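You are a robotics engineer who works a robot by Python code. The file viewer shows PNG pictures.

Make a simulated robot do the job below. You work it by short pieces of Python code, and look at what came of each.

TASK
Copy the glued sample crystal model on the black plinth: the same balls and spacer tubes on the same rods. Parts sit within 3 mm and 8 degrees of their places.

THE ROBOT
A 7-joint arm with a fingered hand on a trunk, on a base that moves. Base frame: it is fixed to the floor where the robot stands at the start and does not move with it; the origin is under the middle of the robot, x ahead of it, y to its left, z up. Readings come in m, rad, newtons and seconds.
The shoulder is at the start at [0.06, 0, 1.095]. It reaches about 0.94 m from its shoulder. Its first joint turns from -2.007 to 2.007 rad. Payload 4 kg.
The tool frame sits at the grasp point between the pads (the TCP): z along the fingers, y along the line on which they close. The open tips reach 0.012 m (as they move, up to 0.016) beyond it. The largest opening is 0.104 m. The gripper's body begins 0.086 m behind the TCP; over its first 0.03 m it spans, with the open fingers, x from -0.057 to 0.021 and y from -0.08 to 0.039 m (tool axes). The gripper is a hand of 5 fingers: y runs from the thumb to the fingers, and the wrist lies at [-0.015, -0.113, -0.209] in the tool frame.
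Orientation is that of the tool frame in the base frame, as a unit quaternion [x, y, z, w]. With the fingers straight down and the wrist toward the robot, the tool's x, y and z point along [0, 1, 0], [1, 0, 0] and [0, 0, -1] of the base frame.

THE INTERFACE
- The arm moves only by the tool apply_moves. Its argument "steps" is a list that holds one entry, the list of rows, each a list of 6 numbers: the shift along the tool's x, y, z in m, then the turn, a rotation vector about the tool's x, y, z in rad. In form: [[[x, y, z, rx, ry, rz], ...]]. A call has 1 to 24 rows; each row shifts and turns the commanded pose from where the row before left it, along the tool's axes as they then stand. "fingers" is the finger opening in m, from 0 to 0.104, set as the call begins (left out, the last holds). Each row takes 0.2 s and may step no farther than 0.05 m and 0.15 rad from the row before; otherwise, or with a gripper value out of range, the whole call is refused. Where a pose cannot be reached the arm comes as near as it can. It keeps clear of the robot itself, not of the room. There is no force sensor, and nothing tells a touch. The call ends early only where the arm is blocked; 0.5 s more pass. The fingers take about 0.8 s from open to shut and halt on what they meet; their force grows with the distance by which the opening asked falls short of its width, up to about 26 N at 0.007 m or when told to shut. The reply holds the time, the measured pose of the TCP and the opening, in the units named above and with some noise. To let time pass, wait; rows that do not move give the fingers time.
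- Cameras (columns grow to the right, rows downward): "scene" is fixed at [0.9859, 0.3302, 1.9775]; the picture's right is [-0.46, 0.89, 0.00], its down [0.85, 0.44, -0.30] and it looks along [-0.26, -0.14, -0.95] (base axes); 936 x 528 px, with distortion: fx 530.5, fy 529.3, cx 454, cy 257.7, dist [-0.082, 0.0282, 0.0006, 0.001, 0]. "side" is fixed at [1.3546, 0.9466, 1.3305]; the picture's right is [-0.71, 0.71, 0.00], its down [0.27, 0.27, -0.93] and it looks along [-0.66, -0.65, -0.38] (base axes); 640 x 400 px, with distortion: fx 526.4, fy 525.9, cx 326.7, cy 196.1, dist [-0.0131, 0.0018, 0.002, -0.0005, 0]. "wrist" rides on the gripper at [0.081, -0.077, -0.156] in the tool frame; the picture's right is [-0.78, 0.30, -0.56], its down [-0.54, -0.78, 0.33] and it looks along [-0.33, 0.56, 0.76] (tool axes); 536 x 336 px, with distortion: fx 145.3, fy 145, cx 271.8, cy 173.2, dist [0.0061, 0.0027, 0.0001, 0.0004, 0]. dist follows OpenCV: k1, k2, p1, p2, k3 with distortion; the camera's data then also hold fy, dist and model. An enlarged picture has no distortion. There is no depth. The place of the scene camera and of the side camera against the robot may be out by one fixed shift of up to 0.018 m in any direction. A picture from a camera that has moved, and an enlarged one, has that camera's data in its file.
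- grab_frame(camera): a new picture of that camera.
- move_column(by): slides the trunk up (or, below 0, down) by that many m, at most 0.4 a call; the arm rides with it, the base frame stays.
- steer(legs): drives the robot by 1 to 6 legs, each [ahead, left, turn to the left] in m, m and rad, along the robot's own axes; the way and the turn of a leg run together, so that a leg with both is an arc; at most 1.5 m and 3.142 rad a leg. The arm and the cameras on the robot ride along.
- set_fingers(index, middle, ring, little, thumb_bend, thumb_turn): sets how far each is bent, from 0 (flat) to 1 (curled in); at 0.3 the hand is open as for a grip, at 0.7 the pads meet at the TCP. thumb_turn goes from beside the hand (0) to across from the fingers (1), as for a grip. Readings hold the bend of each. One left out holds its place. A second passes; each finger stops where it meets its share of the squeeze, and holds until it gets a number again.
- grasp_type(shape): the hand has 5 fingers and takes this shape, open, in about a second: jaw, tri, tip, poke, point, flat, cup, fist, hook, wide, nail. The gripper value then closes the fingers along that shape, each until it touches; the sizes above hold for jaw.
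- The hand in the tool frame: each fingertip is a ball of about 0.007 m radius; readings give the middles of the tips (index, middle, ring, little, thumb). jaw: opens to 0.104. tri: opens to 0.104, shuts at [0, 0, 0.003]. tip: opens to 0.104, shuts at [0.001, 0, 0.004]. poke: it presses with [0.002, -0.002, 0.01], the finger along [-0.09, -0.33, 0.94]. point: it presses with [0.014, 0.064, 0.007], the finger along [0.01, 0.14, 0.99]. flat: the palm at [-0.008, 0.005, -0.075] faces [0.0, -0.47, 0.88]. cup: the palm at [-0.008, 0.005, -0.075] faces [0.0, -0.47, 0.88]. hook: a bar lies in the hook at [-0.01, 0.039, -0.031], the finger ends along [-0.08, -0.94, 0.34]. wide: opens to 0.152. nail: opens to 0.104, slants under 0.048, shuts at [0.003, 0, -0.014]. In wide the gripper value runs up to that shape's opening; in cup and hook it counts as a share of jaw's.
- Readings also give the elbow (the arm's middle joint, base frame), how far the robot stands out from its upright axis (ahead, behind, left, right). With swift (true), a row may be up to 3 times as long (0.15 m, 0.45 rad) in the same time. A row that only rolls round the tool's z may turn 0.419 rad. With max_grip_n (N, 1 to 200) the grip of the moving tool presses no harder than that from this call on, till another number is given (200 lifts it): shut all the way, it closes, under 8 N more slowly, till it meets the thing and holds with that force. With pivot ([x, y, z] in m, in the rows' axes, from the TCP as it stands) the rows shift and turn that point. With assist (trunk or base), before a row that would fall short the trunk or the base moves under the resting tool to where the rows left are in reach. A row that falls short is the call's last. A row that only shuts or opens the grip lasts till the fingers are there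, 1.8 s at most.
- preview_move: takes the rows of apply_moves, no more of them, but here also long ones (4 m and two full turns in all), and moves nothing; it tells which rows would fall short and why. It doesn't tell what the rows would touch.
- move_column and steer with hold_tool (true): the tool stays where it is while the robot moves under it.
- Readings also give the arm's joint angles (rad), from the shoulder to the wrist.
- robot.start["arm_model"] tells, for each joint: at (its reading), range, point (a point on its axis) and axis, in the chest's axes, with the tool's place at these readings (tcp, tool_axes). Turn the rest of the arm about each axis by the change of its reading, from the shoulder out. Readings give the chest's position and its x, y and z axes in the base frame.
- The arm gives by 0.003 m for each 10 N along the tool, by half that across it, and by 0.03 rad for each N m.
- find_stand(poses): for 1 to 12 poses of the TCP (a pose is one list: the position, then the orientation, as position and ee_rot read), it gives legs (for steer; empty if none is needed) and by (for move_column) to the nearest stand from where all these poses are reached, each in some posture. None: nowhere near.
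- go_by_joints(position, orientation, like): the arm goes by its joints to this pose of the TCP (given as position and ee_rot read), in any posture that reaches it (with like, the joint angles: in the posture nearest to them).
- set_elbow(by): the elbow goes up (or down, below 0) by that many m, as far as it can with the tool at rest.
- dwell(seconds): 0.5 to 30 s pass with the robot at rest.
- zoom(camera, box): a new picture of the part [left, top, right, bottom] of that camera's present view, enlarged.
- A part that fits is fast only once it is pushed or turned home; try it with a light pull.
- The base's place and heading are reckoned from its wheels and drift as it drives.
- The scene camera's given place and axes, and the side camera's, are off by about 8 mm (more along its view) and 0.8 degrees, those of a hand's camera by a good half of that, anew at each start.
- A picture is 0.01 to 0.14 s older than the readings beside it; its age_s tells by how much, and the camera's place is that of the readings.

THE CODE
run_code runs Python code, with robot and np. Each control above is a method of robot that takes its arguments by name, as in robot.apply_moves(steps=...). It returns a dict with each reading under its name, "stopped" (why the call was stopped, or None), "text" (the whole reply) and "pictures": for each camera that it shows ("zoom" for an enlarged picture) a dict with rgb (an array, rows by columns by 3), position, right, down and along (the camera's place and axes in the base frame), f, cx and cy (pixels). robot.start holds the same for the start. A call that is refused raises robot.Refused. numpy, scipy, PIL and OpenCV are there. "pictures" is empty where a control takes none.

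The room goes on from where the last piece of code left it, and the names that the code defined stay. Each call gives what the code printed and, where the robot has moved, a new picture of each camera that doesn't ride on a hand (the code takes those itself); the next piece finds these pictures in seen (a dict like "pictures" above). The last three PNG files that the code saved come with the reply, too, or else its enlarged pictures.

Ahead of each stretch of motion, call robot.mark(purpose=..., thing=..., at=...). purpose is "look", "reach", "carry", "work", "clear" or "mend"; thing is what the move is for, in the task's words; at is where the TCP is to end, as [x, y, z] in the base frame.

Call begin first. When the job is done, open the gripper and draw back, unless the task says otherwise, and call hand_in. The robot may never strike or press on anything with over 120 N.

Request:
begin()

```text
The code runs in /workdir/runs/start0.
time: 0.0
position: [0.479, -0.031, 1.0509]
ee_rot: [0.707, 0.707, 0.0, 0.0]
width: 0.1034
shape: jaw
bend: [0.3, 0.3, 0.3, 0.3, 0.3, 0.97]
fingertips: [[0.0056, 0.0585, 0.0035], [-0.0109, 0.0589, 0.0035], [-0.0282, 0.0589, 0.0002], [-0.0435, 0.0568, -0.0191], [0.0003, -0.0588, 0.0027]]
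joint angles: [0.955, 0.045, 0.824, 2.094, 0.14, 0.379, -0.255]
elbow: [0.0676, -0.0147, 1.4461]
trunk travel left (down, up): [-0.675, 0.315]
robot x, y, heading: [0.004, -0.0011, 0.003]
stands out: [0.555, 0.276, 0.276, 0.276]
chest position: [0.0013, 0.0002, 1.0949]
chest axes: [[1.0, 0.0, -0.0008], [0.0, 1.0, -0.0005], [0.0008, 0.0005, 1.0]]
at 0 s; pictures: scene, side
```

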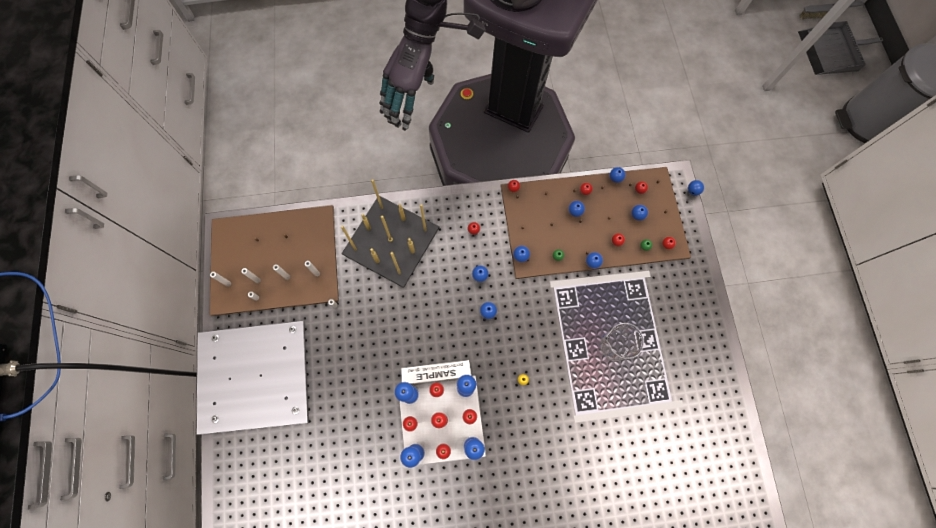

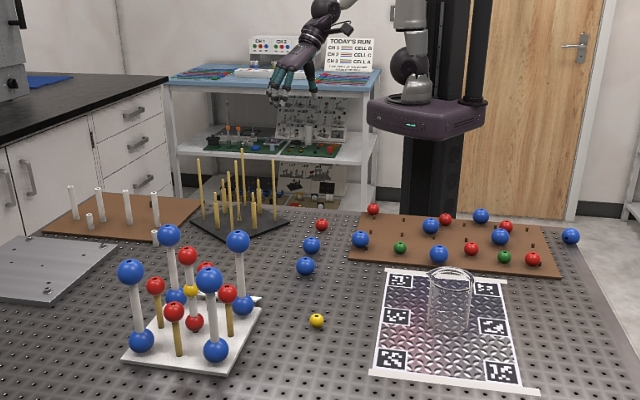

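```python
import os, json
from PIL import Image
print(os.getcwd())
print(robot.start.keys())
for k,v in robot.start.items():
    if k not in ('pictures','text'): print(k, v)
for k,v in robot.start['pictures'].items():
    print(k, {a:b for a,b in v.items() if a!='rgb'})
def Z(cam, box, name=None):
    r = robot.zoom(camera=cam, box=box)
    p = r['pictures']['zoom']
    if name: Image.fromarray(p['rgb']).save(name)
    return p
z1=Z('side',[105,205,285,385],'z1.png')
z2=Z('side',[170,135,310,255],'z2.png')
z3=Z('scene',[380,350,510,480],'z3.png')
print({a:b for a,b in z1.items() if a!='rgb'}, z1['rgb'].shape)
```

```text
/workdir/runs/start0
dict_keys(['stopped', 'text', 'time', 'position', 'ee_rot', 'width', 'shape', 'bend', 'fingertips', 'joint angles', 'elbow', 'trunk travel left (down, up)', 'robot x, y, heading', 'stands out', 'chest position', 'chest axes', 'pictures', 'arm_model'])
stopped None
time 0.0
position [0.479, -0.031, 1.0509]
ee_rot [0.707, 0.707, 0.0, 0.0]
width 0.1034
shape jaw
bend [0.3, 0.3, 0.3, 0.3, 0.3, 0.97]
fingertips [[0.0056, 0.0585, 0.0035], [-0.0109, 0.0589, 0.0035], [-0.0282, 0.0589, 0.0002], [-0.0435, 0.0568, -0.0191], [0.0003, -0.0588, 0.0027]]
joint angles [0.955, 0.045, 0.824, 2.094, 0.14, 0.379, -0.255]
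elbow [0.0676, -0.0147, 1.4461]
trunk travel left (down, up) [-0.675, 0.315]
robot x, y, heading [0.004, -0.0011, 0.003]
stands out [0.555, 0.276, 0.276, 0.276]
chest position [0.0013, 0.0002, 1.0949]
chest axes [[1.0, 0.0, -0.0008], [0.0, 1.0, -0.0005], [0.0008, 0.0005, 1.0]]
arm_model {'at': [0.95435, 0.04555, 0.82397, 2.09474, 0.14032, 0.37891, -0.25517], 'range': [[-1.95477, 1.95477], [-0.31416, 2.70526], [-2.56563, 2.56563], [0.03491, 2.6529], [-2.86234, 2.86234], [-2.00713, 2.00713], [-3.00197, 3.00197]], 'point': [[0.0592, -0.0005, -0.0998], [0.0592, -0.0006, 0.0002], [0.0618, -0.0045, 0.105], [0.0681, -0.0137, 0.3498], [0.1628, -0.0242, 0.2909], [0.364, -0.0463, 0.1657], [0.4062, -0.0463, 0.1098]], 'axis': [[0.0008, 0.0005, -1.0], [0.8159, 0.5782, 0.0009], [0.0256, -0.0377, 0.999], [0.1303, 0.9909, 0.034], [0.8454, -0.0931, -0.526], [0.2015, 0.9675, 0.1525], [0.6024, 0.0004, -0.7982]], 'slides': [False, False, False, False, False, False, False], 'tcp': [0.4776, -0.0312, -0.0434], 'tool_axes': [[0.0, 1.0, 0.0005], [1.0, 0.0, 0.0008], [0.0008, 0.0005, -1.0]]}
scene {'position': array([0.9859, 0.3302, 1.9775]), 'right': array([-0.462 ,  0.8869,  0.    ]), 'down': array([ 0.8465,  0.441 , -0.2983]), 'along': array([-0.2646, -0.1378, -0.9545]), 'f': 530.5, 'cx': 454.0, 'cy': 257.7, 'fy': 529.3, 'dist': array([-0.082 ,  0.0282,  0.0006,  0.001 ,  0.    ]), 'model': 'radial', 'age_s': 0.074}
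wrist {'position': array([0.4028, 0.0517, 1.2048]), 'right': array([ 0.297 , -0.7768,  0.5554]), 'down': array([-0.7772, -0.5346, -0.3321]), 'along': array([ 0.5549, -0.333 , -0.7624]), 'f': 145.3, 'cx': 271.8, 'cy': 173.2, 'fy': 145.0, 'dist': array([0.0061, 0.0027, 0.0001, 0.0004, 0.    ]), 'model': 'radial', 'age_s': 0.019}
side {'position': array([1.3546, 0.9466, 1.3305]), 'right': array([-0.7057,  0.7085,  0.    ]), 'down': array([ 0.2677,  0.2667, -0.9259]), 'along': array([-0.656 , -0.6534, -0.3778]), 'f': 526.4, 'cx': 326.7, 'cy': 196.1, 'fy': 525.9, 'dist': array([-0.0131,  0.0018,  0.002 , -0.0005,  0.    ]), 'model': 'radial', 'age_s': 0.081}
{'position': array([1.3546, 0.9466, 1.3305]), 'right': array([-0.7057,  0.7085,  0.    ]), 'down': array([ 0.2677,  0.2667, -0.9259]), 'along': array([-0.656 , -0.6534, -0.3778]), 'f': 1157.8, 'cx': 610.0, 'cy': -19.4, 'age_s': 0.081} (397, 640, 3)
at 0 s; pictures: z1.png, z2.png, z3.png
```

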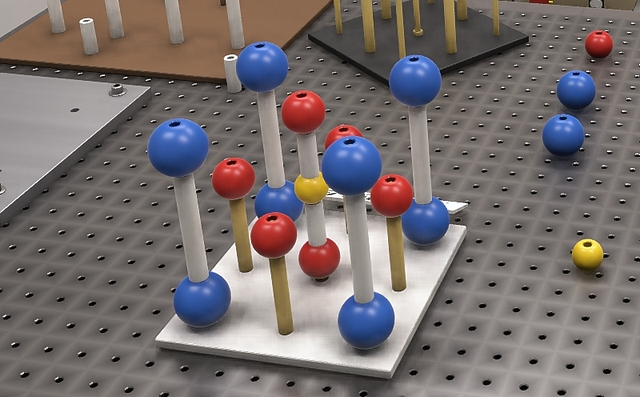

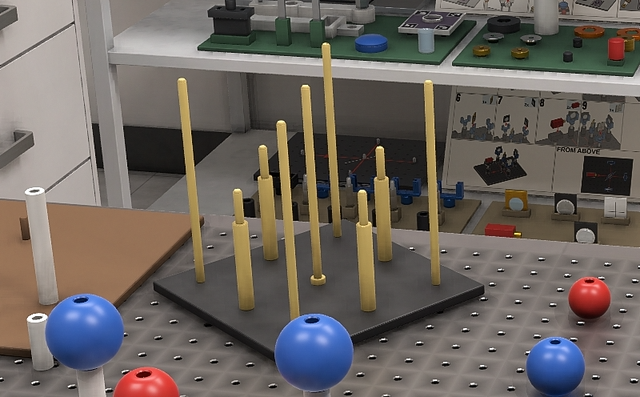

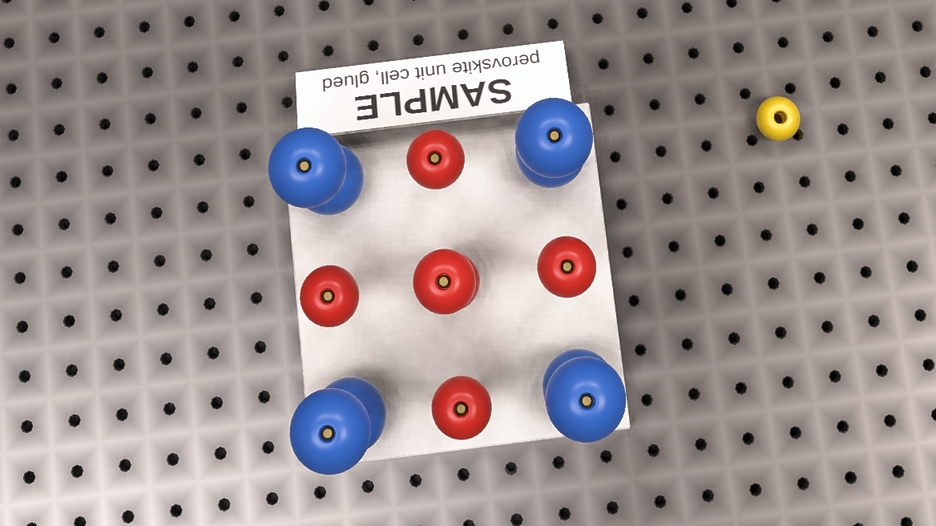

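```python
z4=Z('scene',[195,195,355,325],'z1.png')
z5=Z('scene',[325,170,455,300],'z2.png')
z6=Z('scene',[455,155,715,325],'z3.png')
```

```text
at 0 s; pictures: z1.png, z2.png, z3.png
```

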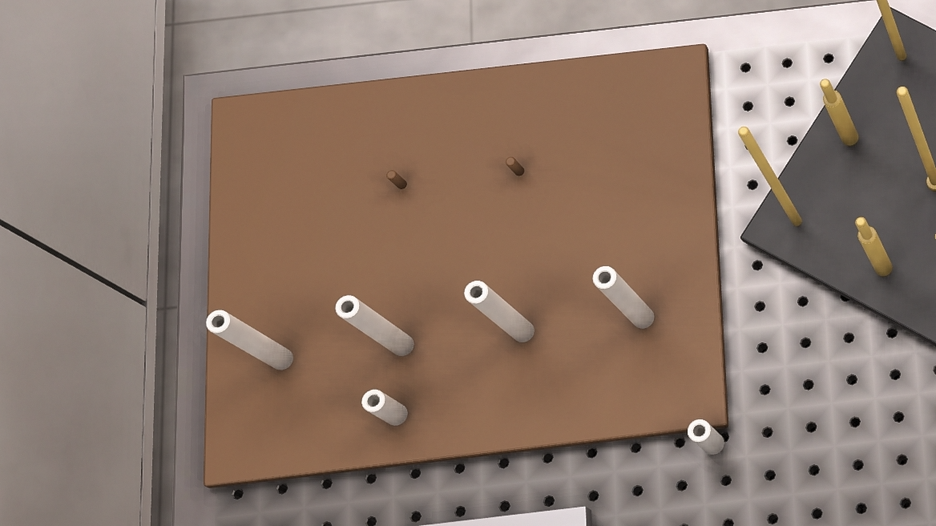

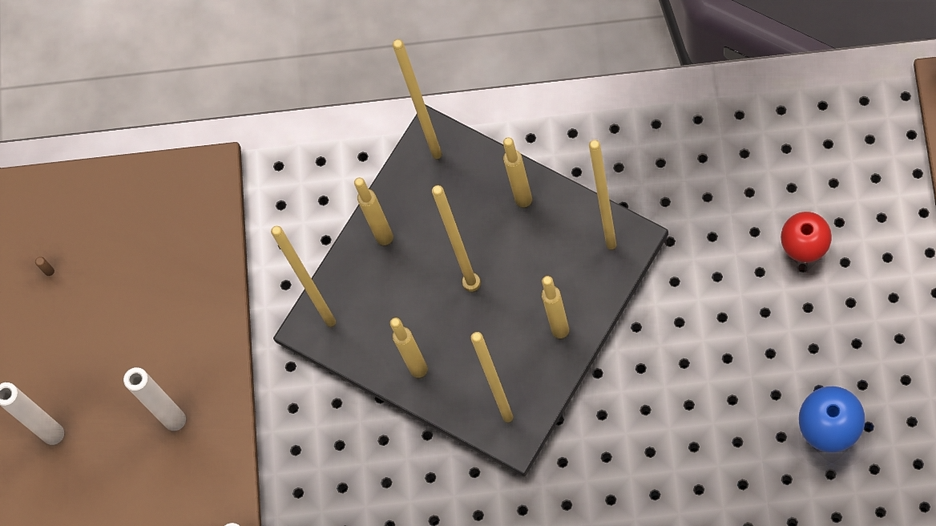

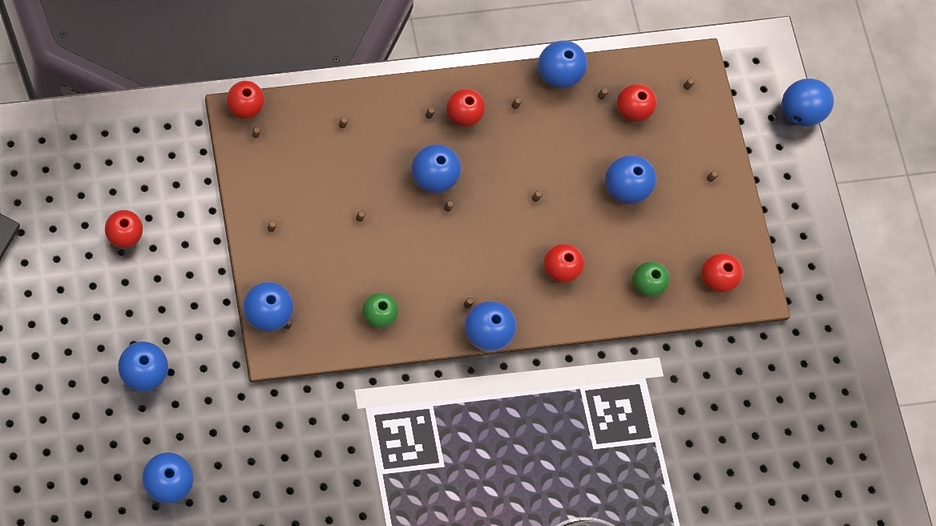

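```python
z7=Z('side',[35,170,205,270],'z1.png')
z8=Z('side',[290,190,590,290],'z2.png')
w=robot.grab_frame(camera='wrist')['pictures']['wrist']
Image.fromarray(w['rgb']).resize((1072,672),Image.LANCZOS).save('z3.png')
```

```text
at 0 s; pictures: z1.png, z2.png, z3.png
```

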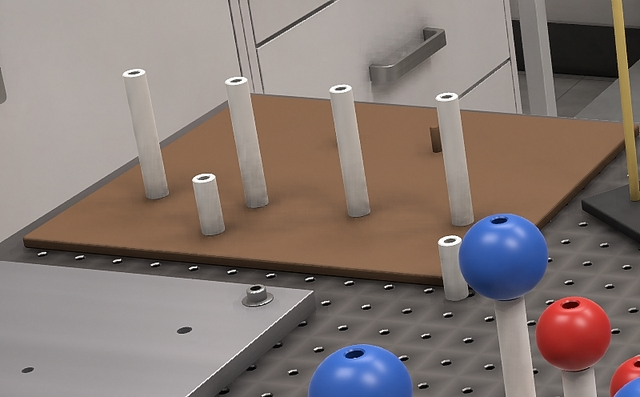

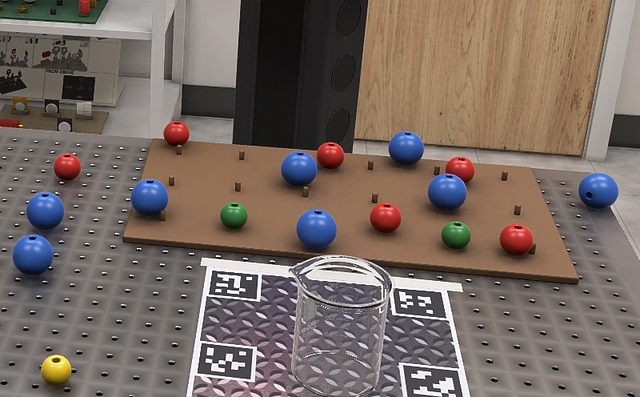

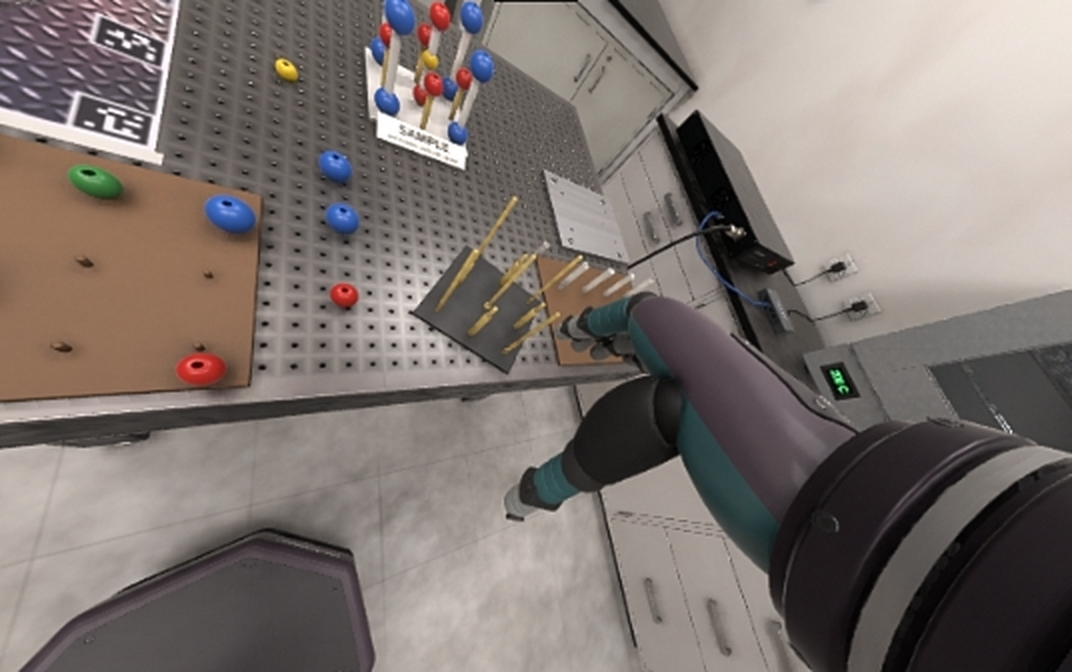

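```python
import cv2, time
from scipy.spatial.transform import Rotation as Rot
from scipy.optimize import least_squares
np.set_printoptions(precision=4, suppress=True, linewidth=160)
CAM0={}
for c in ('scene','side'):
    p=robot.start['pictures'][c]
    R=np.array([p['right'],p['down'],p['along']]).T
    U,_,Vt=np.linalg.svd(R); R=U@Vt
    CAM0[c]=dict(R=R,t=np.array(p['position']),K=np.array([[p['f'],0,p['cx']],[0,p['fy'],p['cy']],[0,0,1]]),dist=np.array(p['dist']))
CAM={c:dict(v) for c,v in CAM0.items()}
def raw2n(c,uv):
    return cv2.undistortPoints(np.array(uv,float).reshape(-1,1,2),CAM[c]['K'],CAM[c]['dist']).reshape(-1,2)
def z2n(p,uv):
    uv=np.array(uv,float).reshape(-1,2)
    return (uv-[p['cx'],p['cy']])/p['f']
def ray(c,n):
    n=np.array(n).reshape(-1,2); d=np.c_[n,np.ones(len(n))]@CAM[c]['R'].T
    return d/np.linalg.norm(d,axis=1)[:,None]
def tri(n1,n2,c1='scene',c2='side'):
    A=np.zeros((3,3));b=np.zeros(3);L=[]
    for c,n in ((c1,n1),(c2,n2)):
        d=ray(c,n)[0];M=np.eye(3)-np.outer(d,d);A+=M;b+=M@CAM[c]['t'];L.append((M,CAM[c]['t']))
    X=np.linalg.solve(A,b)
    return X,sum(np.linalg.norm(M@(X-t)) for M,t in L)
def onz(c,n,z):
    d=ray(c,n);t=CAM[c]['t'];return t+d*((z-t[2])/d[:,2])[:,None]
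def projn(c,X):
    Y=(np.array(X,float).reshape(-1,3)-CAM[c]['t'])@CAM[c]['R'];return Y[:,:2]/Y[:,2:]
def projraw(c,X):
    n=projn(c,X)
    return cv2.projectPoints(np.c_[n,np.ones(len(n))],np.zeros(3),np.zeros(3),CAM[c]['K'],CAM[c]['dist'])[0].reshape(-1,2)
def projz(c,p,X): return projn(c,X)*p['f']+[p['cx'],p['cy']]
pairs={'yellow':((523,379.5),(317,320)),'redT':((474,228.5),(321.5,224.5)),'blueE':((696,187.5),(571,235.5)),'blueT1':((480,273),(311.5,245)),'red5':((670,243),(533,259)),'green':((559,255),(400,248)),'rodtop':((373,181),(243,148.5)),'tube':((213,275),(70,187))}
for k,(a,b) in pairs.items(): print(k,tri(raw2n('scene',a),raw2n('side',b)))
a=Z('scene',[650,150,740,220],'z1.png')
b=Z('side',[530,205,610,265],'z2.png')
c=Z('scene',[360,10,460,140],'z3.png')
print([ {k:v for k,v in p.items() if k in('f','cx','cy')} for p in (a,b,c)], a['rgb'].shape,b['rgb'].shape)
```

```text
yellow (array([0.8417, 0.419 , 0.8078]), np.float64(0.008714349563854189))
redT (array([0.5821, 0.1674, 0.8132]), np.float64(0.010254214513683557))
blueE (array([0.235 , 0.5983, 0.8148]), np.float64(0.009159536685660698))
blueT1 (array([0.673 , 0.229 , 0.8163]), np.float64(0.009457212059392636))
red5 (array([0.4033, 0.5893, 0.8187]), np.float64(0.010747141176222975))
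green (array([0.5511, 0.37  , 0.8167]), np.float64(0.011440967912053183))
rodtop (array([ 0.6347, -0.0492,  0.9597]), np.float64(0.006787266392534767))
tube (array([ 0.9652, -0.2738,  0.8898]), np.float64(0.011093510051133291))
[{'f': 3845.9, 'cx': -1311.9, 'cy': 803.1}, {'f': 3465.4, 'cx': -1287.3, 'cy': -57.1}, {'f': 2065.5, 'cx': 643.4, 'cy': 987.0}] (526, 936, 3) (397, 640, 3)
at 0 s; pictures: z1.png, z2.png, z3.png
```

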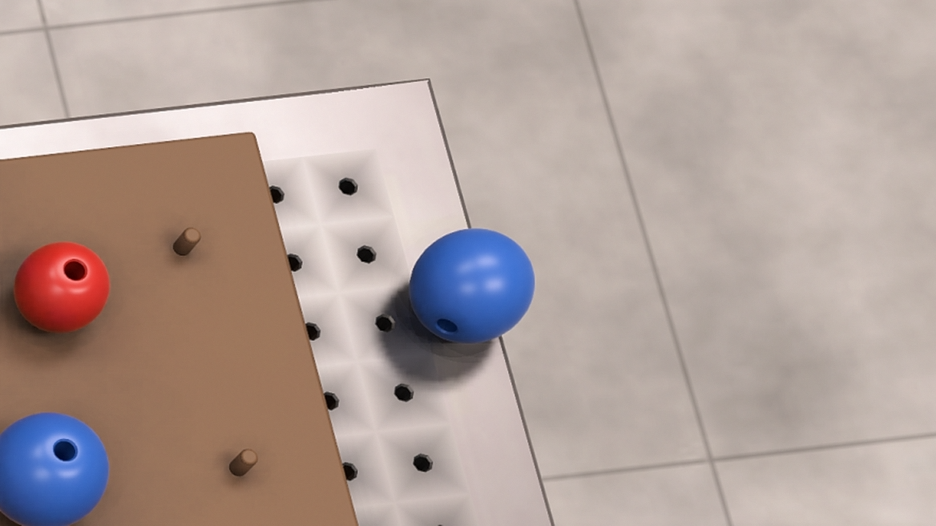

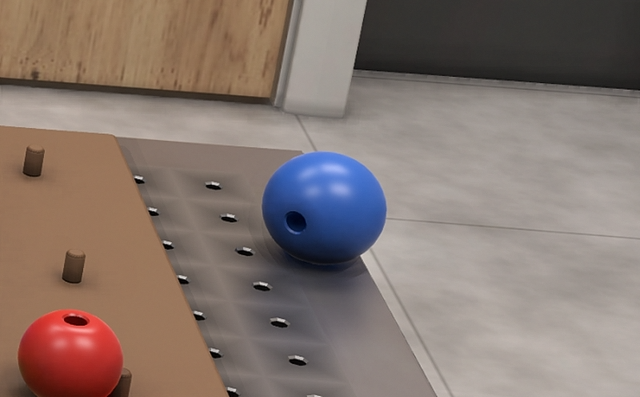

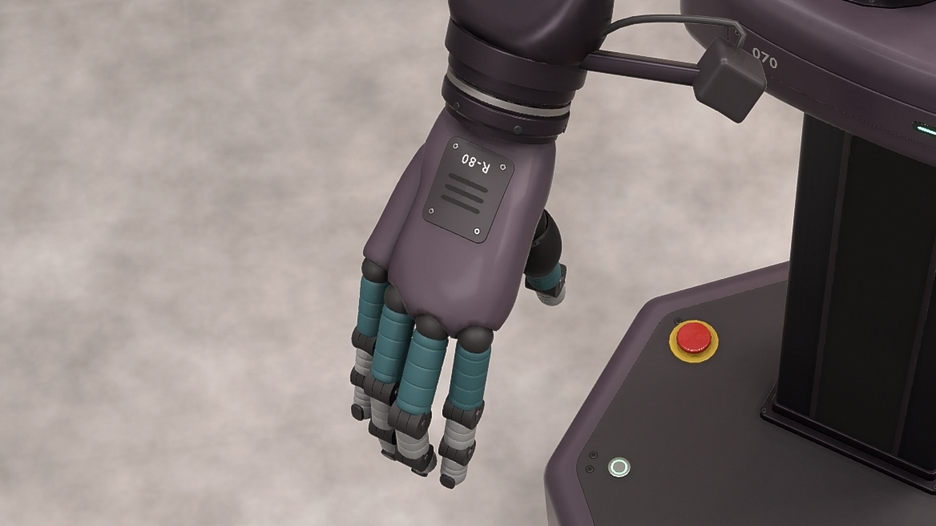

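```python
def mosaic(c,box,scale,tile_scale=None):
    # undistorted mosaic in normalised coordinates
    W,H=(936,528) if c=='scene' else (640,400)
    tw,th=W/scale,H/scale
    n=raw2n(c,[[box[0],box[1]],[box[2],box[1]],[box[0],box[3]],[box[2],box[3]]])
    F=CAM[c]['K'][0,0]*scale
    x0,y0=n.min(0);x1,y1=n.max(0)
    out=np.zeros((int((y1-y0)*F),int((x1-x0)*F),3),np.float32);wt=np.zeros(out.shape[:2],np.float32)
    nx=int(np.ceil((box[2]-box[0]-tw)/(tw*.85)))+1;ny=int(np.ceil((box[3]-box[1]-th)/(th*.85)))+1
    for l in np.linspace(box[0],box[2]-tw,max(nx,1)):
        for t in np.linspace(box[1],box[3]-th,max(ny,1)):
            p=Z(c,[int(l),int(t),int(l+tw),int(t+th)])
            s=F/p['f'];M=np.array([[s,0,-p['cx']*s-x0*F],[0,s,-p['cy']*s-y0*F]])
            h,w=p['rgb'].shape[:2]
            m=np.minimum.outer(np.minimum(np.arange(h),np.arange(h)[::-1]),np.minimum(np.arange(w),np.arange(w)[::-1])).astype(np.float32)
            ww=cv2.warpAffine(m,M,out.shape[1::-1]);out+=cv2.warpAffine(p['rgb'].astype(np.float32),M,out.shape[1::-1])*ww[...,None];wt+=ww
    return dict(rgb=(out/np.maximum(wt,1e-6)[...,None]).astype(np.uint8),f=F,cx=-x0*F,cy=-y0*F)
t0=time.time()
MS=mosaic('scene',[190,150,790,528],4)
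print(time.time()-t0)
MD=mosaic('side',[0,135,640,400],4)
print(time.time()-t0,MS['rgb'].shape,MD['rgb'].shape)
Image.fromarray(MS['rgb']).save('ms.png');Image.fromarray(MD['rgb']).save('md.png')
```

```text
11.948099851608276
21.001800775527954 (1577, 2499, 3) (1066, 2573, 3)
at 0 s; pictures: none, as the robot has not moved
```

View /workdir/runs/start0/ms.png

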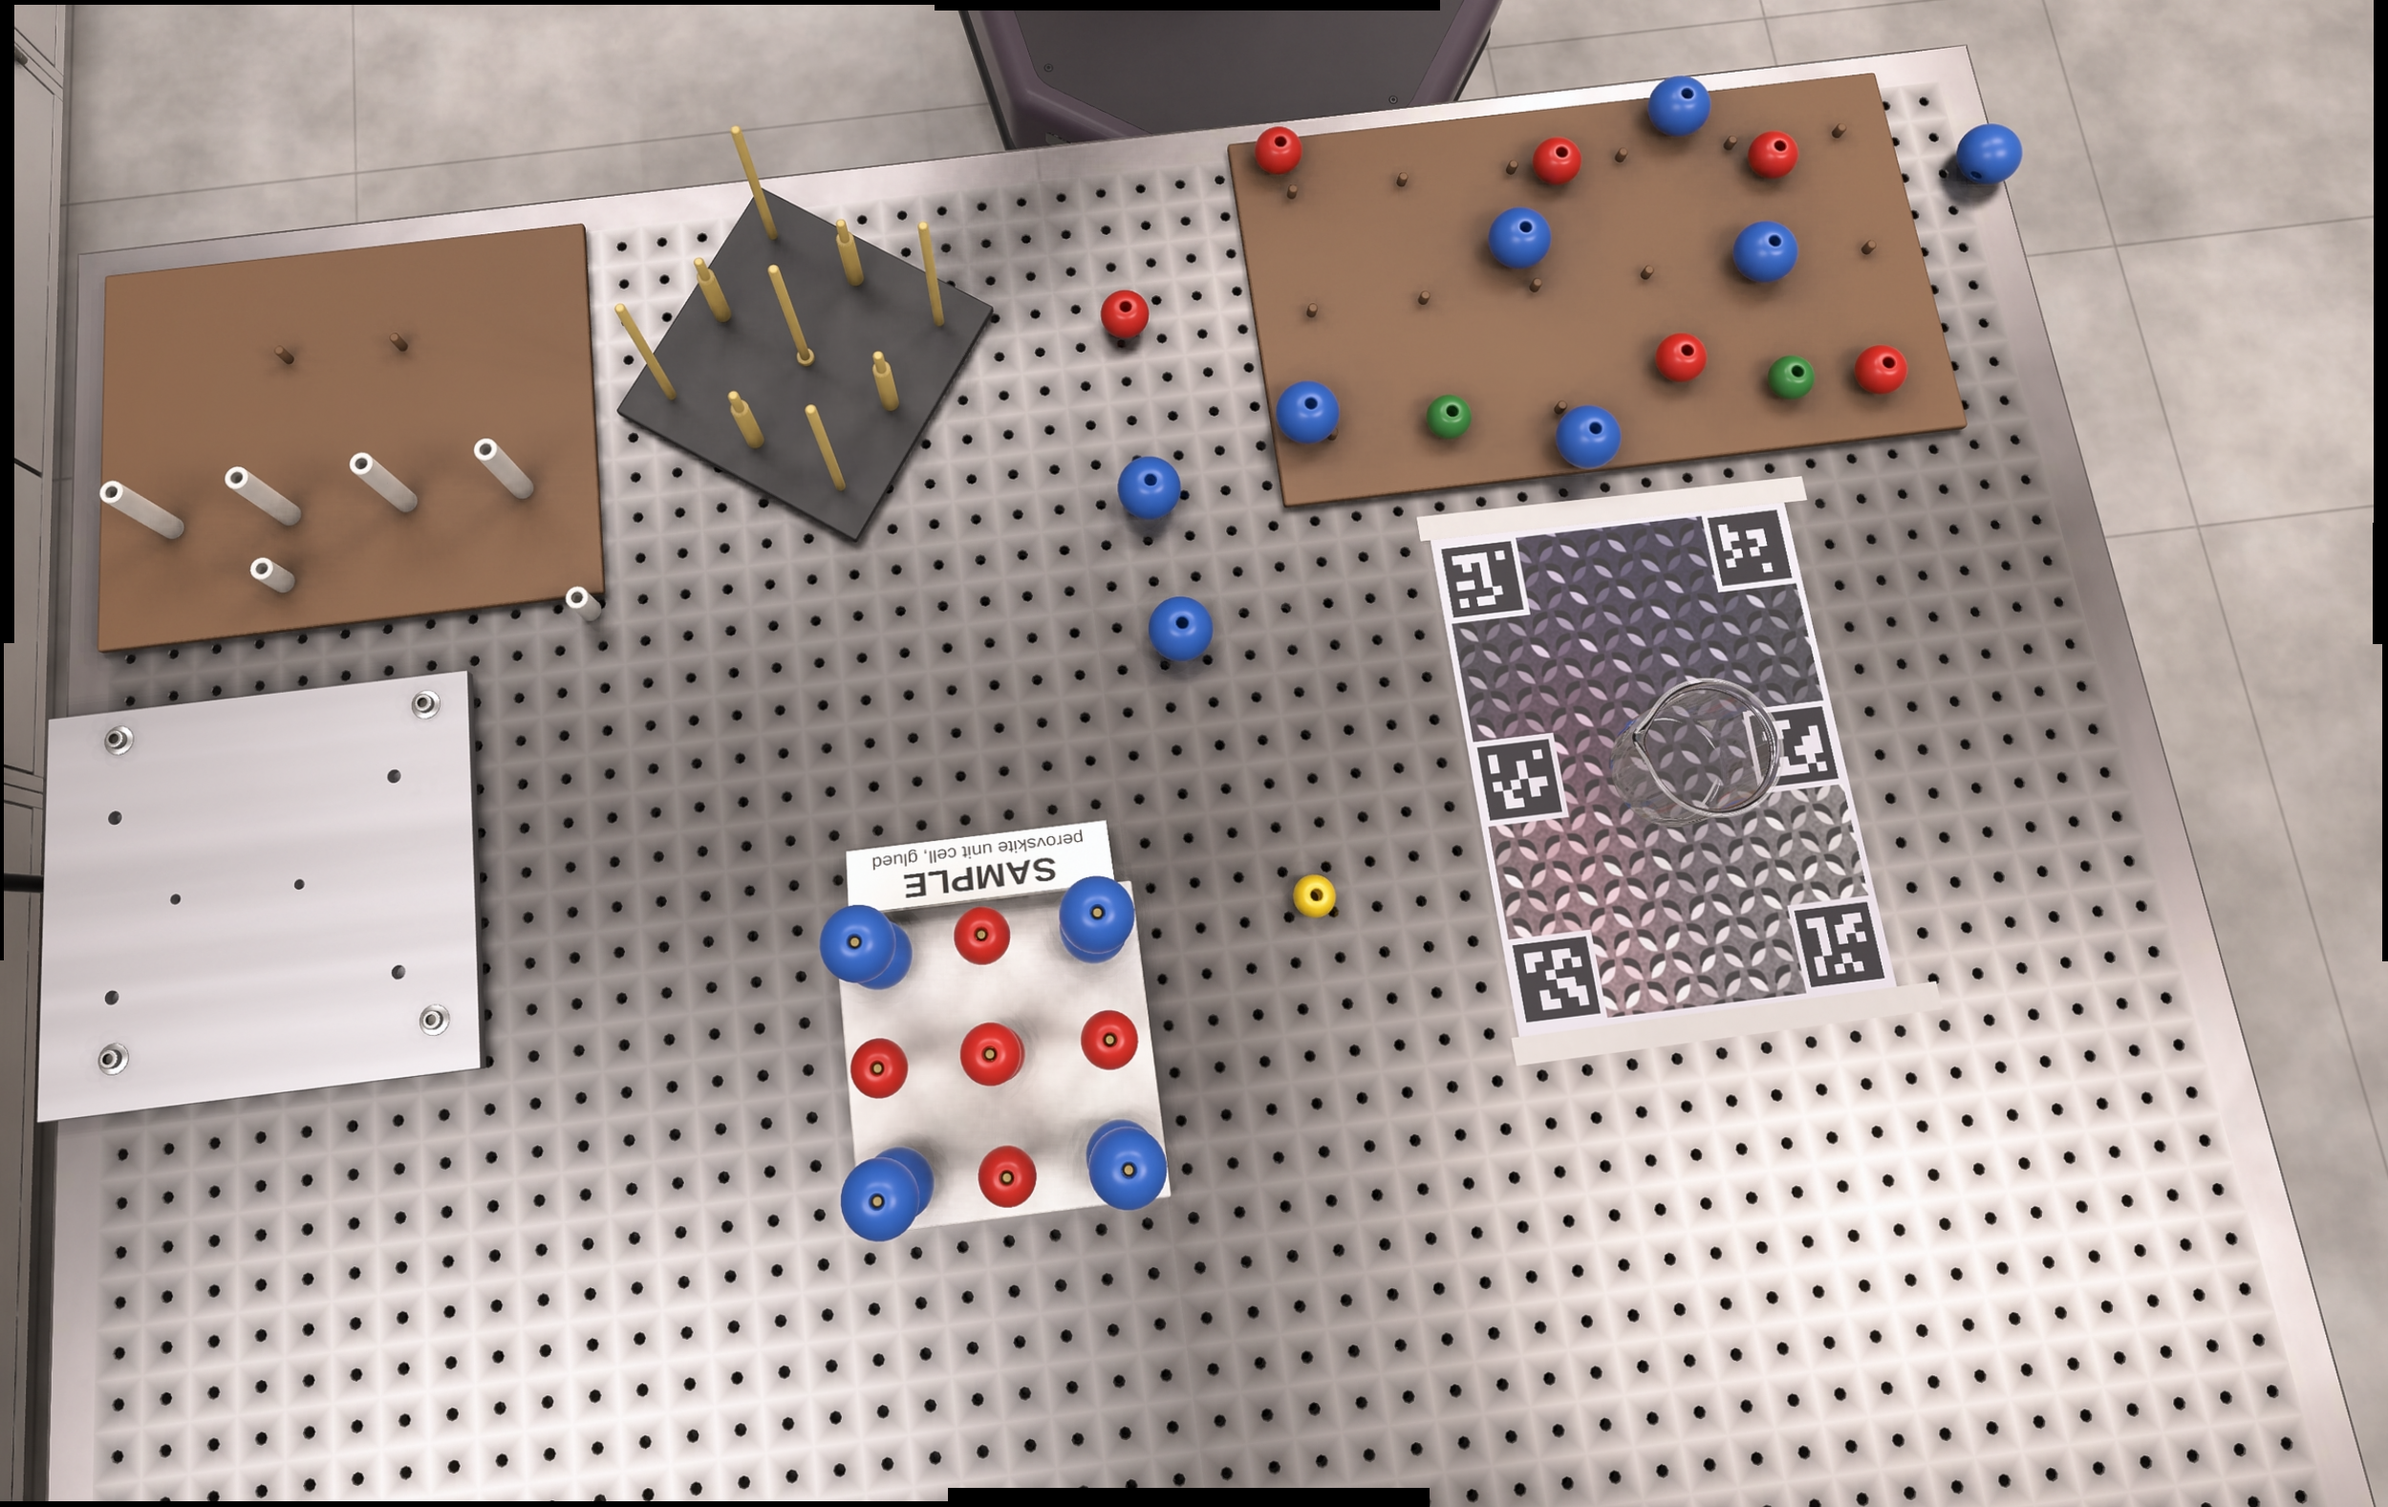

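View /workdir/runs/start0/md.png

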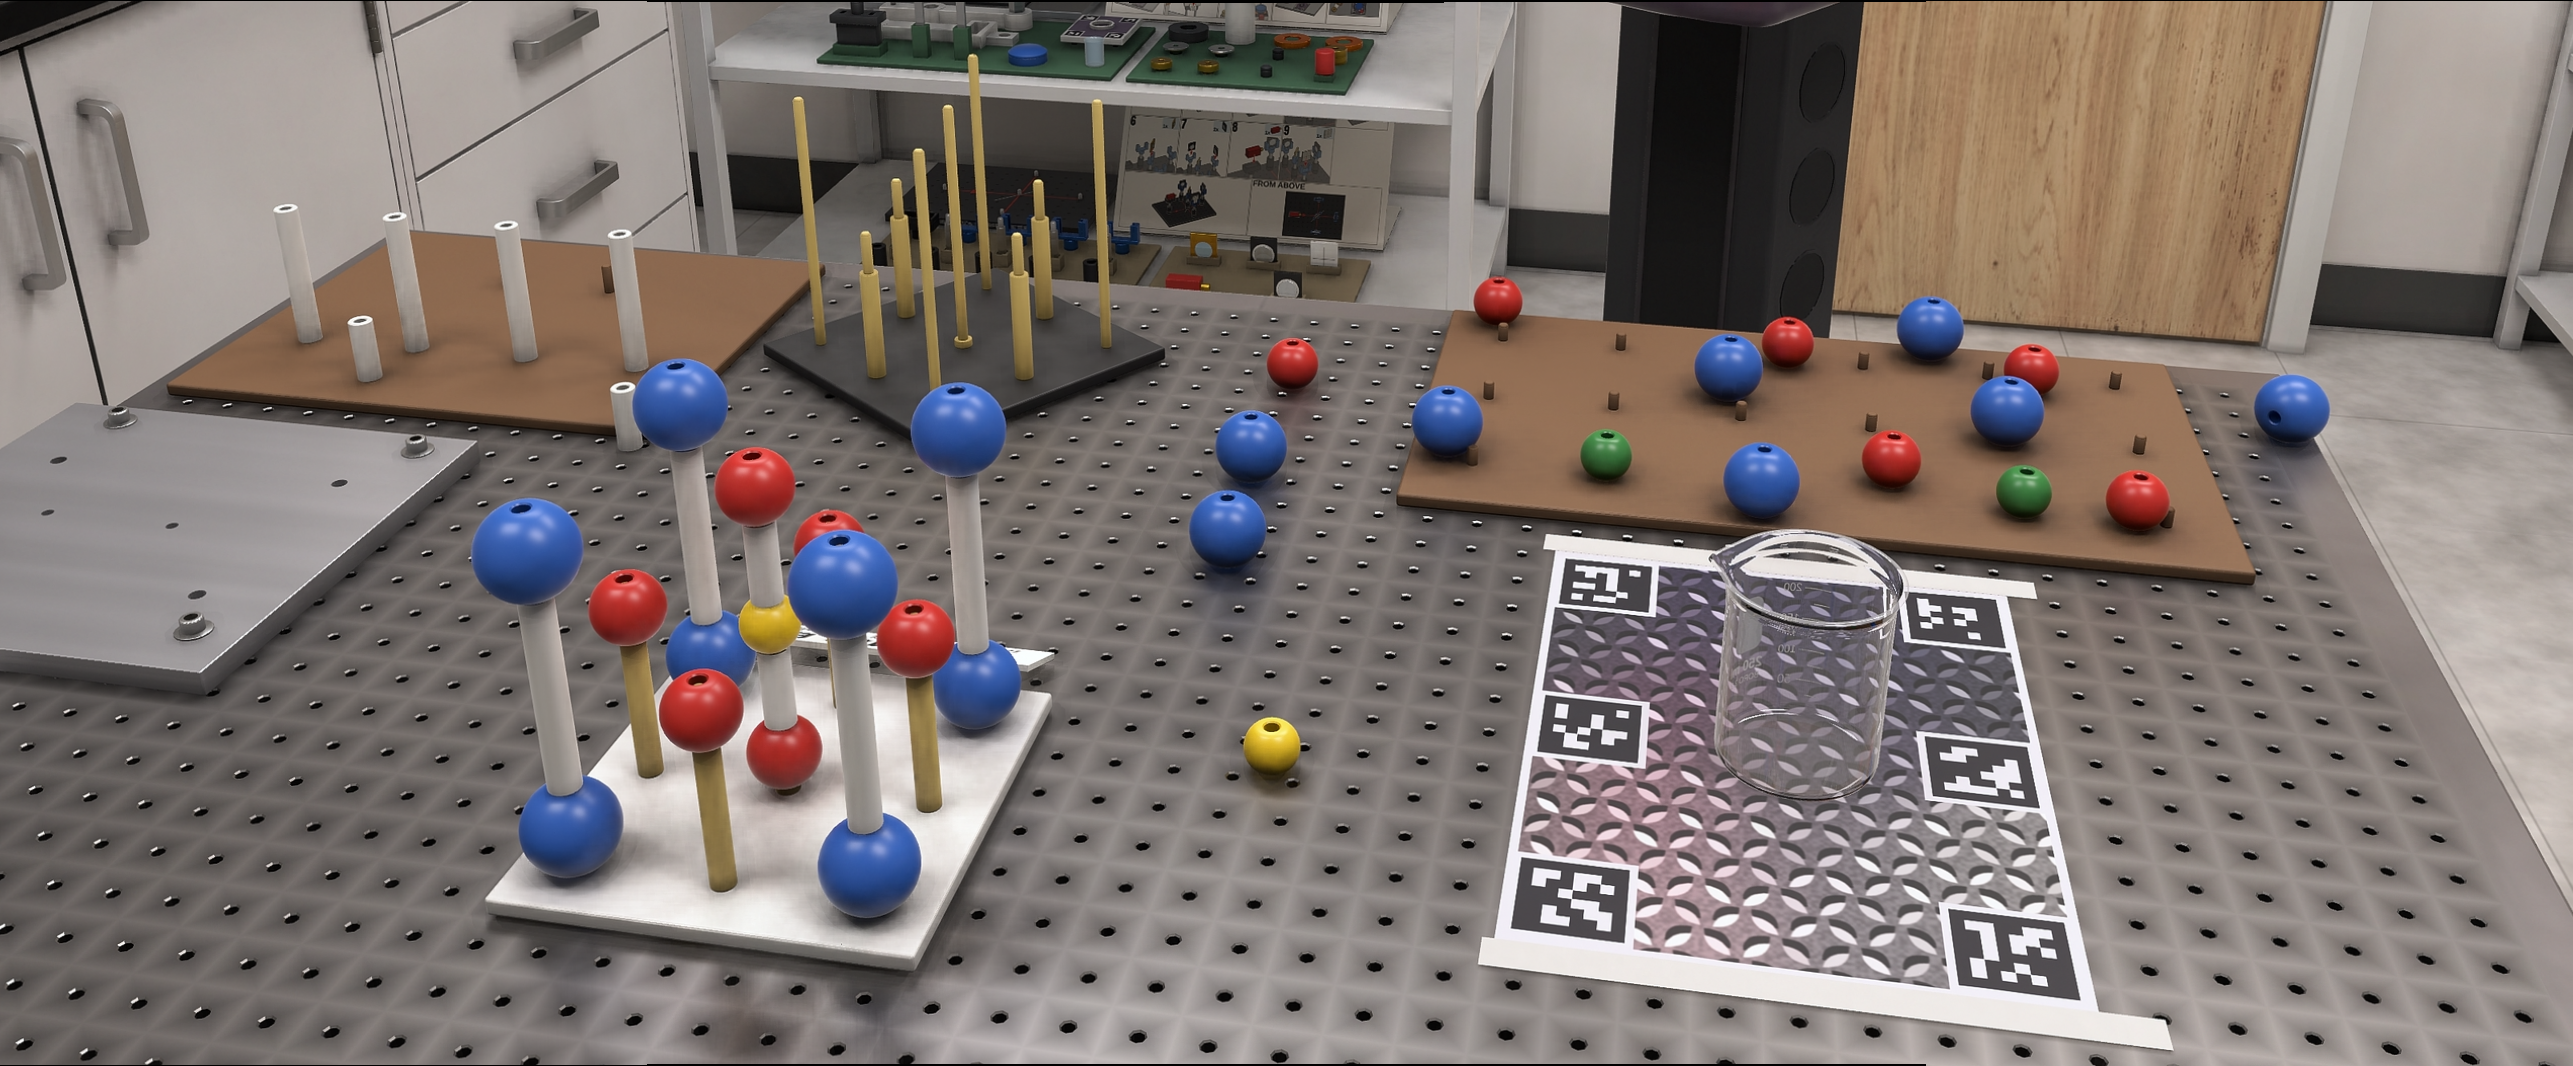

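```python
from scipy import ndimage as ndi
from scipy.spatial import cKDTree
def holes(M,bgk,thr,amin,amax):
    g=M['rgb'].astype(np.float32).mean(2)
    bg=cv2.medianBlur(g.astype(np.uint8),bgk).astype(np.float32)
    r=g/np.maximum(bg,1)
    lab,n=ndi.label((r<thr)&(bg>45))
    out=[]
    sat=M['rgb'].max(2).astype(int)-M['rgb'].min(2)
    for i,s in enumerate(ndi.find_objects(lab)):
        m=lab[s]==i+1
        if amin<m.sum()<amax and m.sum()>0.55*m.size:
            y,x=np.nonzero(m);x=x.mean()+s[1].start;y=y.mean()+s[0].start
            if np.median(sat[max(int(y)-12,0):int(y)+12,max(int(x)-12,0):int(x)+12])<30: out.append((x,y))
    return np.array(out)
hs=holes(MS,31,0.5,35,170);print(len(hs))
P=onz('scene',z2n(MS,hs),0.8)[:,:2]
T=cKDTree(P);d,i=T.query(P,5)
v=(P[i[:,1:]]-P[:,None]).reshape(-1,2);L=np.linalg.norm(v,axis=1);ok=(L>.02)&(L<.03)
ang=np.angle(np.mean(np.exp(4j*np.arctan2(v[ok,1],v[ok,0]))))/4
print(np.median(L[ok]),np.degrees(ang))
def grow(P,pitch,ang,seed):
    Rm=np.array([[np.cos(ang),-np.sin(ang)],[np.sin(ang),np.cos(ang)]])
    o=P[np.argmin(np.linalg.norm(P-seed,axis=1))]
    G=(P-o)@Rm/pitch
    for rad in (3,5,8,12,18,26,40,40):
        I=np.round(G);ok=(np.linalg.norm(I,axis=1)<rad)&(np.linalg.norm(G-I,axis=1)<(0.2 if rad<30 else .08))
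        Hm,_=cv2.findHomography(P[ok],I[ok]);G=cv2.perspectiveTransform(P[None],Hm)[0]
    return I,ok,o
I,ok,o=grow(P,np.median(L[ok]),ang,[0.72,0.15]);print(ok.sum(),o)
GS=(I[ok],z2n(MS,hs[ok]))
obj=np.c_[GS[0]*.025,np.zeros(ok.sum())]
_,rv,tv=cv2.solvePnP(obj,GS[1],np.eye(3),None)
res=(cv2.projectPoints(obj,rv,tv,np.eye(3),None)[0].reshape(-1,2)-GS[1])*MS['f']
print(res.std(0))
Rs=cv2.Rodrigues(rv)[0].T;ts=-Rs@tv.ravel();print(Rs,ts)
Rw=CAM0['scene']['R']@Rs.T;print(Rot.from_matrix(Rw).as_rotvec()*57.3, CAM0['scene']['t']-Rw@ts)
# test for aspect
def f(x):
    n=cv2.projectPoints(obj,x[:3],x[3:6],np.eye(3),None)[0].reshape(-1,2)*[1+x[6],1+x[6]+x[7]]
    return ((n-GS[1])*MS['f']).ravel()
s=least_squares(f,np.r_[rv.ravel(),tv.ravel(),0,0]);print(s.x,s.fun.std())
```

```text
858
0.02519753349288431 34.17896916562763
826 [0.7313 0.1481]
[0.2218 0.2793]
[[ 0.117   0.9487 -0.2938]
 [ 0.9931 -0.1137  0.0282]
 [-0.0066 -0.2951 -0.9554]] [0.3077 0.0155 1.1696]
[ 0.3455  0.2615 34.2366] [0.7332 0.1494 0.8086]
[ 2.1755  1.9323 -0.2958 -0.0436  0.0551  1.1948 -0.0105 -0.0009] 0.2514071662566602
at 0 s; pictures: none, as the robot has not moved
```

```python
YAW=np.radians(34.24);ZT=0.805
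RW=Rot.from_rotvec([0,0,YAW]).as_matrix();OW=np.array([0.733,0.149,ZT])
CAM['scene']['R']=RW@Rs;CAM['scene']['t']=OW+RW@ts
print(CAM['scene']['t'])
k=2499/2408
ptsS=np.array([[1452,551],[1807,586],[1538,1032],[1901,986],[1529,545],[1724,521],[1502,828],[1576,817]])*k
ptsD=np.array([[1564,556],[2012,648],[1510,931],[2081,1000],[1655,563],[1909,588],[1539,760],[1640,768]])
def refine(M,p):
    g=cv2.cvtColor(M['rgb'],cv2.COLOR_RGB2GRAY)
    return cv2.cornerSubPix(g,np.float32(p).reshape(-1,1,2).copy(),(4,4),(-1,-1),(3,30,.01)).reshape(-1,2)
def colmask(rgb,col):
    a=rgb.astype(np.float32)+8;r,g,b=a[...,0],a[...,1],a[...,2];s=r+g+b
    if col=='blue': return (b-r)/s
    if col=='red': return (r-np.maximum(g,b))/s*0.75
    if col=='yellow': return (np.minimum(r,g)-b)/s
    if col=='green': return (g-np.maximum(r,b))/s*1.6
def colscore(rgb,col):
    a=rgb.astype(np.float32);r,g,b=a[...,0],a[...,1],a[...,2]
    if col=='blue': return b-r
    if col=='red': return r-g
    if col=='yellow': return g-b
    if col=='green': return g-r
def sphere(p,col,uv,rpx,fix=None,ret=False,tol=0.7):
    # robust cone fit of a ball's outline; gives normalised centre and half angle
    S=colscore(p['rgb'],col);Cm=colmask(p['rgb'],col)
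    th=np.linspace(0,2*np.pi,180,endpoint=False);rr=np.arange(0.45*rpx,1.6*rpx,0.25)
    uv=np.array(uv,float);E=[]
    for a in th:
        xs=uv[0]+rr*np.cos(a);ys=uv[1]+rr*np.sin(a)
        v=ndi.map_coordinates(S,[ys,xs],order=1,mode='nearest');c=ndi.map_coordinates(Cm,[ys,xs],order=1,mode='nearest')
        g=-ndi.gaussian_filter1d(v,3,order=1)
        ins=np.roll(c,12);out=np.roll(c,-16);g[:12]=0;g[-16:]=0
        g=g*(ins>0.16)*(out<0.6*ins)
        j=np.argmax(g)
        if g[j]>0.9: E.append((xs[j],ys[j]))
    E=np.array(E)
    if len(E)<15: return None
    n=z2n(p,E);D=np.c_[n,np.ones(len(n))];D/=np.linalg.norm(D,axis=1)[:,None]
    rng=np.random.default_rng(0);best=None
    a0=rpx/p['f'] if fix is None else fix
    for _ in range(400):
        i=rng.choice(len(D),3,replace=False)
        try: w=np.linalg.solve(D[i],np.ones(3))
        except: continue
        nw=np.linalg.norm(w)
        if nw<=1: continue
        al=np.arccos(1/nw)
        if abs(al/a0-1)>(0.25 if fix is None else 0.04): continue
        e=(np.arccos(np.clip(D@w/nw,-1,1))-al)*p['f'];sc=np.sum(np.exp(-(e/tol)**2))
        if best is None or sc>best[0]: best=(sc,w/nw,al)
    if best is None: return None
    def f(x):
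        w=np.r_[x[:2],1];w/=np.linalg.norm(w)
        return (np.arccos(np.clip(D@w,-1,1))-(x[2] if fix is None else fix))*p['f']
    x=np.r_[best[1][:2]/best[1][2],best[2]]
    for _ in range(3):
        m=np.abs(f(x))<2*tol
        x=least_squares(lambda x:f(x)[m],x,loss='soft_l1',f_scale=tol/2,x_scale=1e-4).x
    return dict(n=x[:2],al=x[2] if fix is None else fix,k=int(m.sum()),rms=f(x)[m].std(),E=E[m])
BL={'R1':('red',(1289,152),(1498,301)),'R2':('red',(1570,161),(1788,343)),'R3':('red',(1788,156),(2031,370)),'R4':('red',(1695,360),(1891,459)),'R5':('red',(1896,372),(2137,500)),'R0':('red',(1134,316),(1292,363)),
'B1':('blue',(1159,491),(1251,446)),'B2':('blue',(1190,634),(1228,529)),'B3':('blue',(1318,415),(1447,421)),'B4':('blue',(1532,239),(1728,368)),'B5':('blue',(1601,440),(1762,481)),'B6':('blue',(1693,106),(1930,329)),'B7':('blue',(1780,253),(2007,411)),'B8':('blue',(2006,154),(2291,409)),
'Y':('yellow',(1325,903),(1272,745)),'G1':('green',(1461,420),(1606,455)),'G2':('green',(1806,380),(2024,491)),
'sB1':('blue',(866,951),(680,404)),'sB2':('blue',(1105,921),(958,429)),'sB3':('blue',(887,1211),(527,551)),'sB4':('blue',(1137,1181),(843,585)),
'sRc':('red',(999,1063),(755,487)),'sR1':('red',(886,1077),(628,607)),'sR2':('red',(1015,1186),(701,711)),'sR3':('red',(1118,1048),(916,638))}
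RAD={'blue':.017,'red':.013,'yellow':.011,'green':.012}
OB={}
for nm,(col,a,b) in BL.items():
    a=np.array(a)*k
    X,_=tri(z2n(MS,a),z2n(MD,b))
    s1=sphere(MS,col,a,RAD[col]/np.linalg.norm(X-CAM['scene']['t'])*MS['f']);s2=sphere(MD,col,b,RAD[col]/np.linalg.norm(X-CAM['side']['t'])*MD['f'])
    OB[nm]=(s1,s2);print(nm,s1['k'],round(s1['rms'],2),s2['k'],round(s2['rms'],2))
# side camera: first from sheet corners and balls
Xc=onz('scene',z2n(MS,refine(MS,ptsS)),ZT+.0003);nc=z2n(MD,refine(MD,ptsD))
def setside(x):
    CAM['side']['R']=Rot.from_rotvec(x[:3]).as_matrix()@CAM0['side']['R'];CAM['side']['t']=CAM0['side']['t']+x[3:6]
def epi():
    out=[]
    for nm,(s1,s2) in OB.items():
        d1=ray('scene',s1['n'])[0];d2=ray('side',s2['n'])[0];c=np.cross(d1,d2);out.append((CAM['side']['t']-CAM['scene']['t'])@c/np.linalg.norm(c))
    return np.array(out)
def f(x):
    setside(x);return np.r_[((projn('side',Xc)-nc)*MD['f']).ravel(),epi()*4000]
s=least_squares(f,np.zeros(6),loss='soft_l1');print(s.x,s.fun);setside(s.x);xs0=s.x
```

```text
[0.9786 0.3349 1.9746]
R1 180 0.14 145 0.24
R2 180 0.14 145 0.28
R3 180 0.12 126 0.21
R4 180 0.1 148 0.26
R5 180 0.11 147 0.15
R0 180 0.11 140 0.28
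B1 179 0.12 142 0.27
B2 180 0.11 138 0.23
B3 180 0.12 145 0.26
B4 180 0.09 157 0.27
B5 180 0.1 178 0.27
B6 180 0.16 162 0.31
B7 180 0.12 153 0.28
B8 180 0.16 142 0.17
Y 180 0.13 143 0.29
G1 180 0.08 158 0.29
G2 180 0.1 156 0.22
sB1 119 0.16 177 0.33
sB2 125 0.19 167 0.28
sB3 123 0.16 166 0.3
sB4 129 0.22 157 0.31
sRc 134 0.25 180 0.16
sR1 180 0.1 180 0.12
sR2 180 0.1 180 0.17
sR3 180 0.11 168 0.36
[ 0.003  -0.001  -0.0017 -0.0128 -0.0047  0.0045] [-0.2728 -0.352  -2.3757  3.2136  0.9193  0.7556 -0.023  -0.115   3.514   1.844  -5.179   1.8328 -1.8021 -8.6395 -2.6    -5.6977  0.3174 -0.1299 -0.2446
 -0.0297 -0.1252  0.4826  0.2608  0.0045  0.1813  0.0278 -0.1531 -0.0531 -0.1497 -0.6148 -0.4986 -0.1545 -0.2584  0.5197  0.2351 -0.282  -0.2245 -0.1141
 -0.0065 -0.3508 -0.1938]
at 0 s; pictures: none, as the robot has not moved
```

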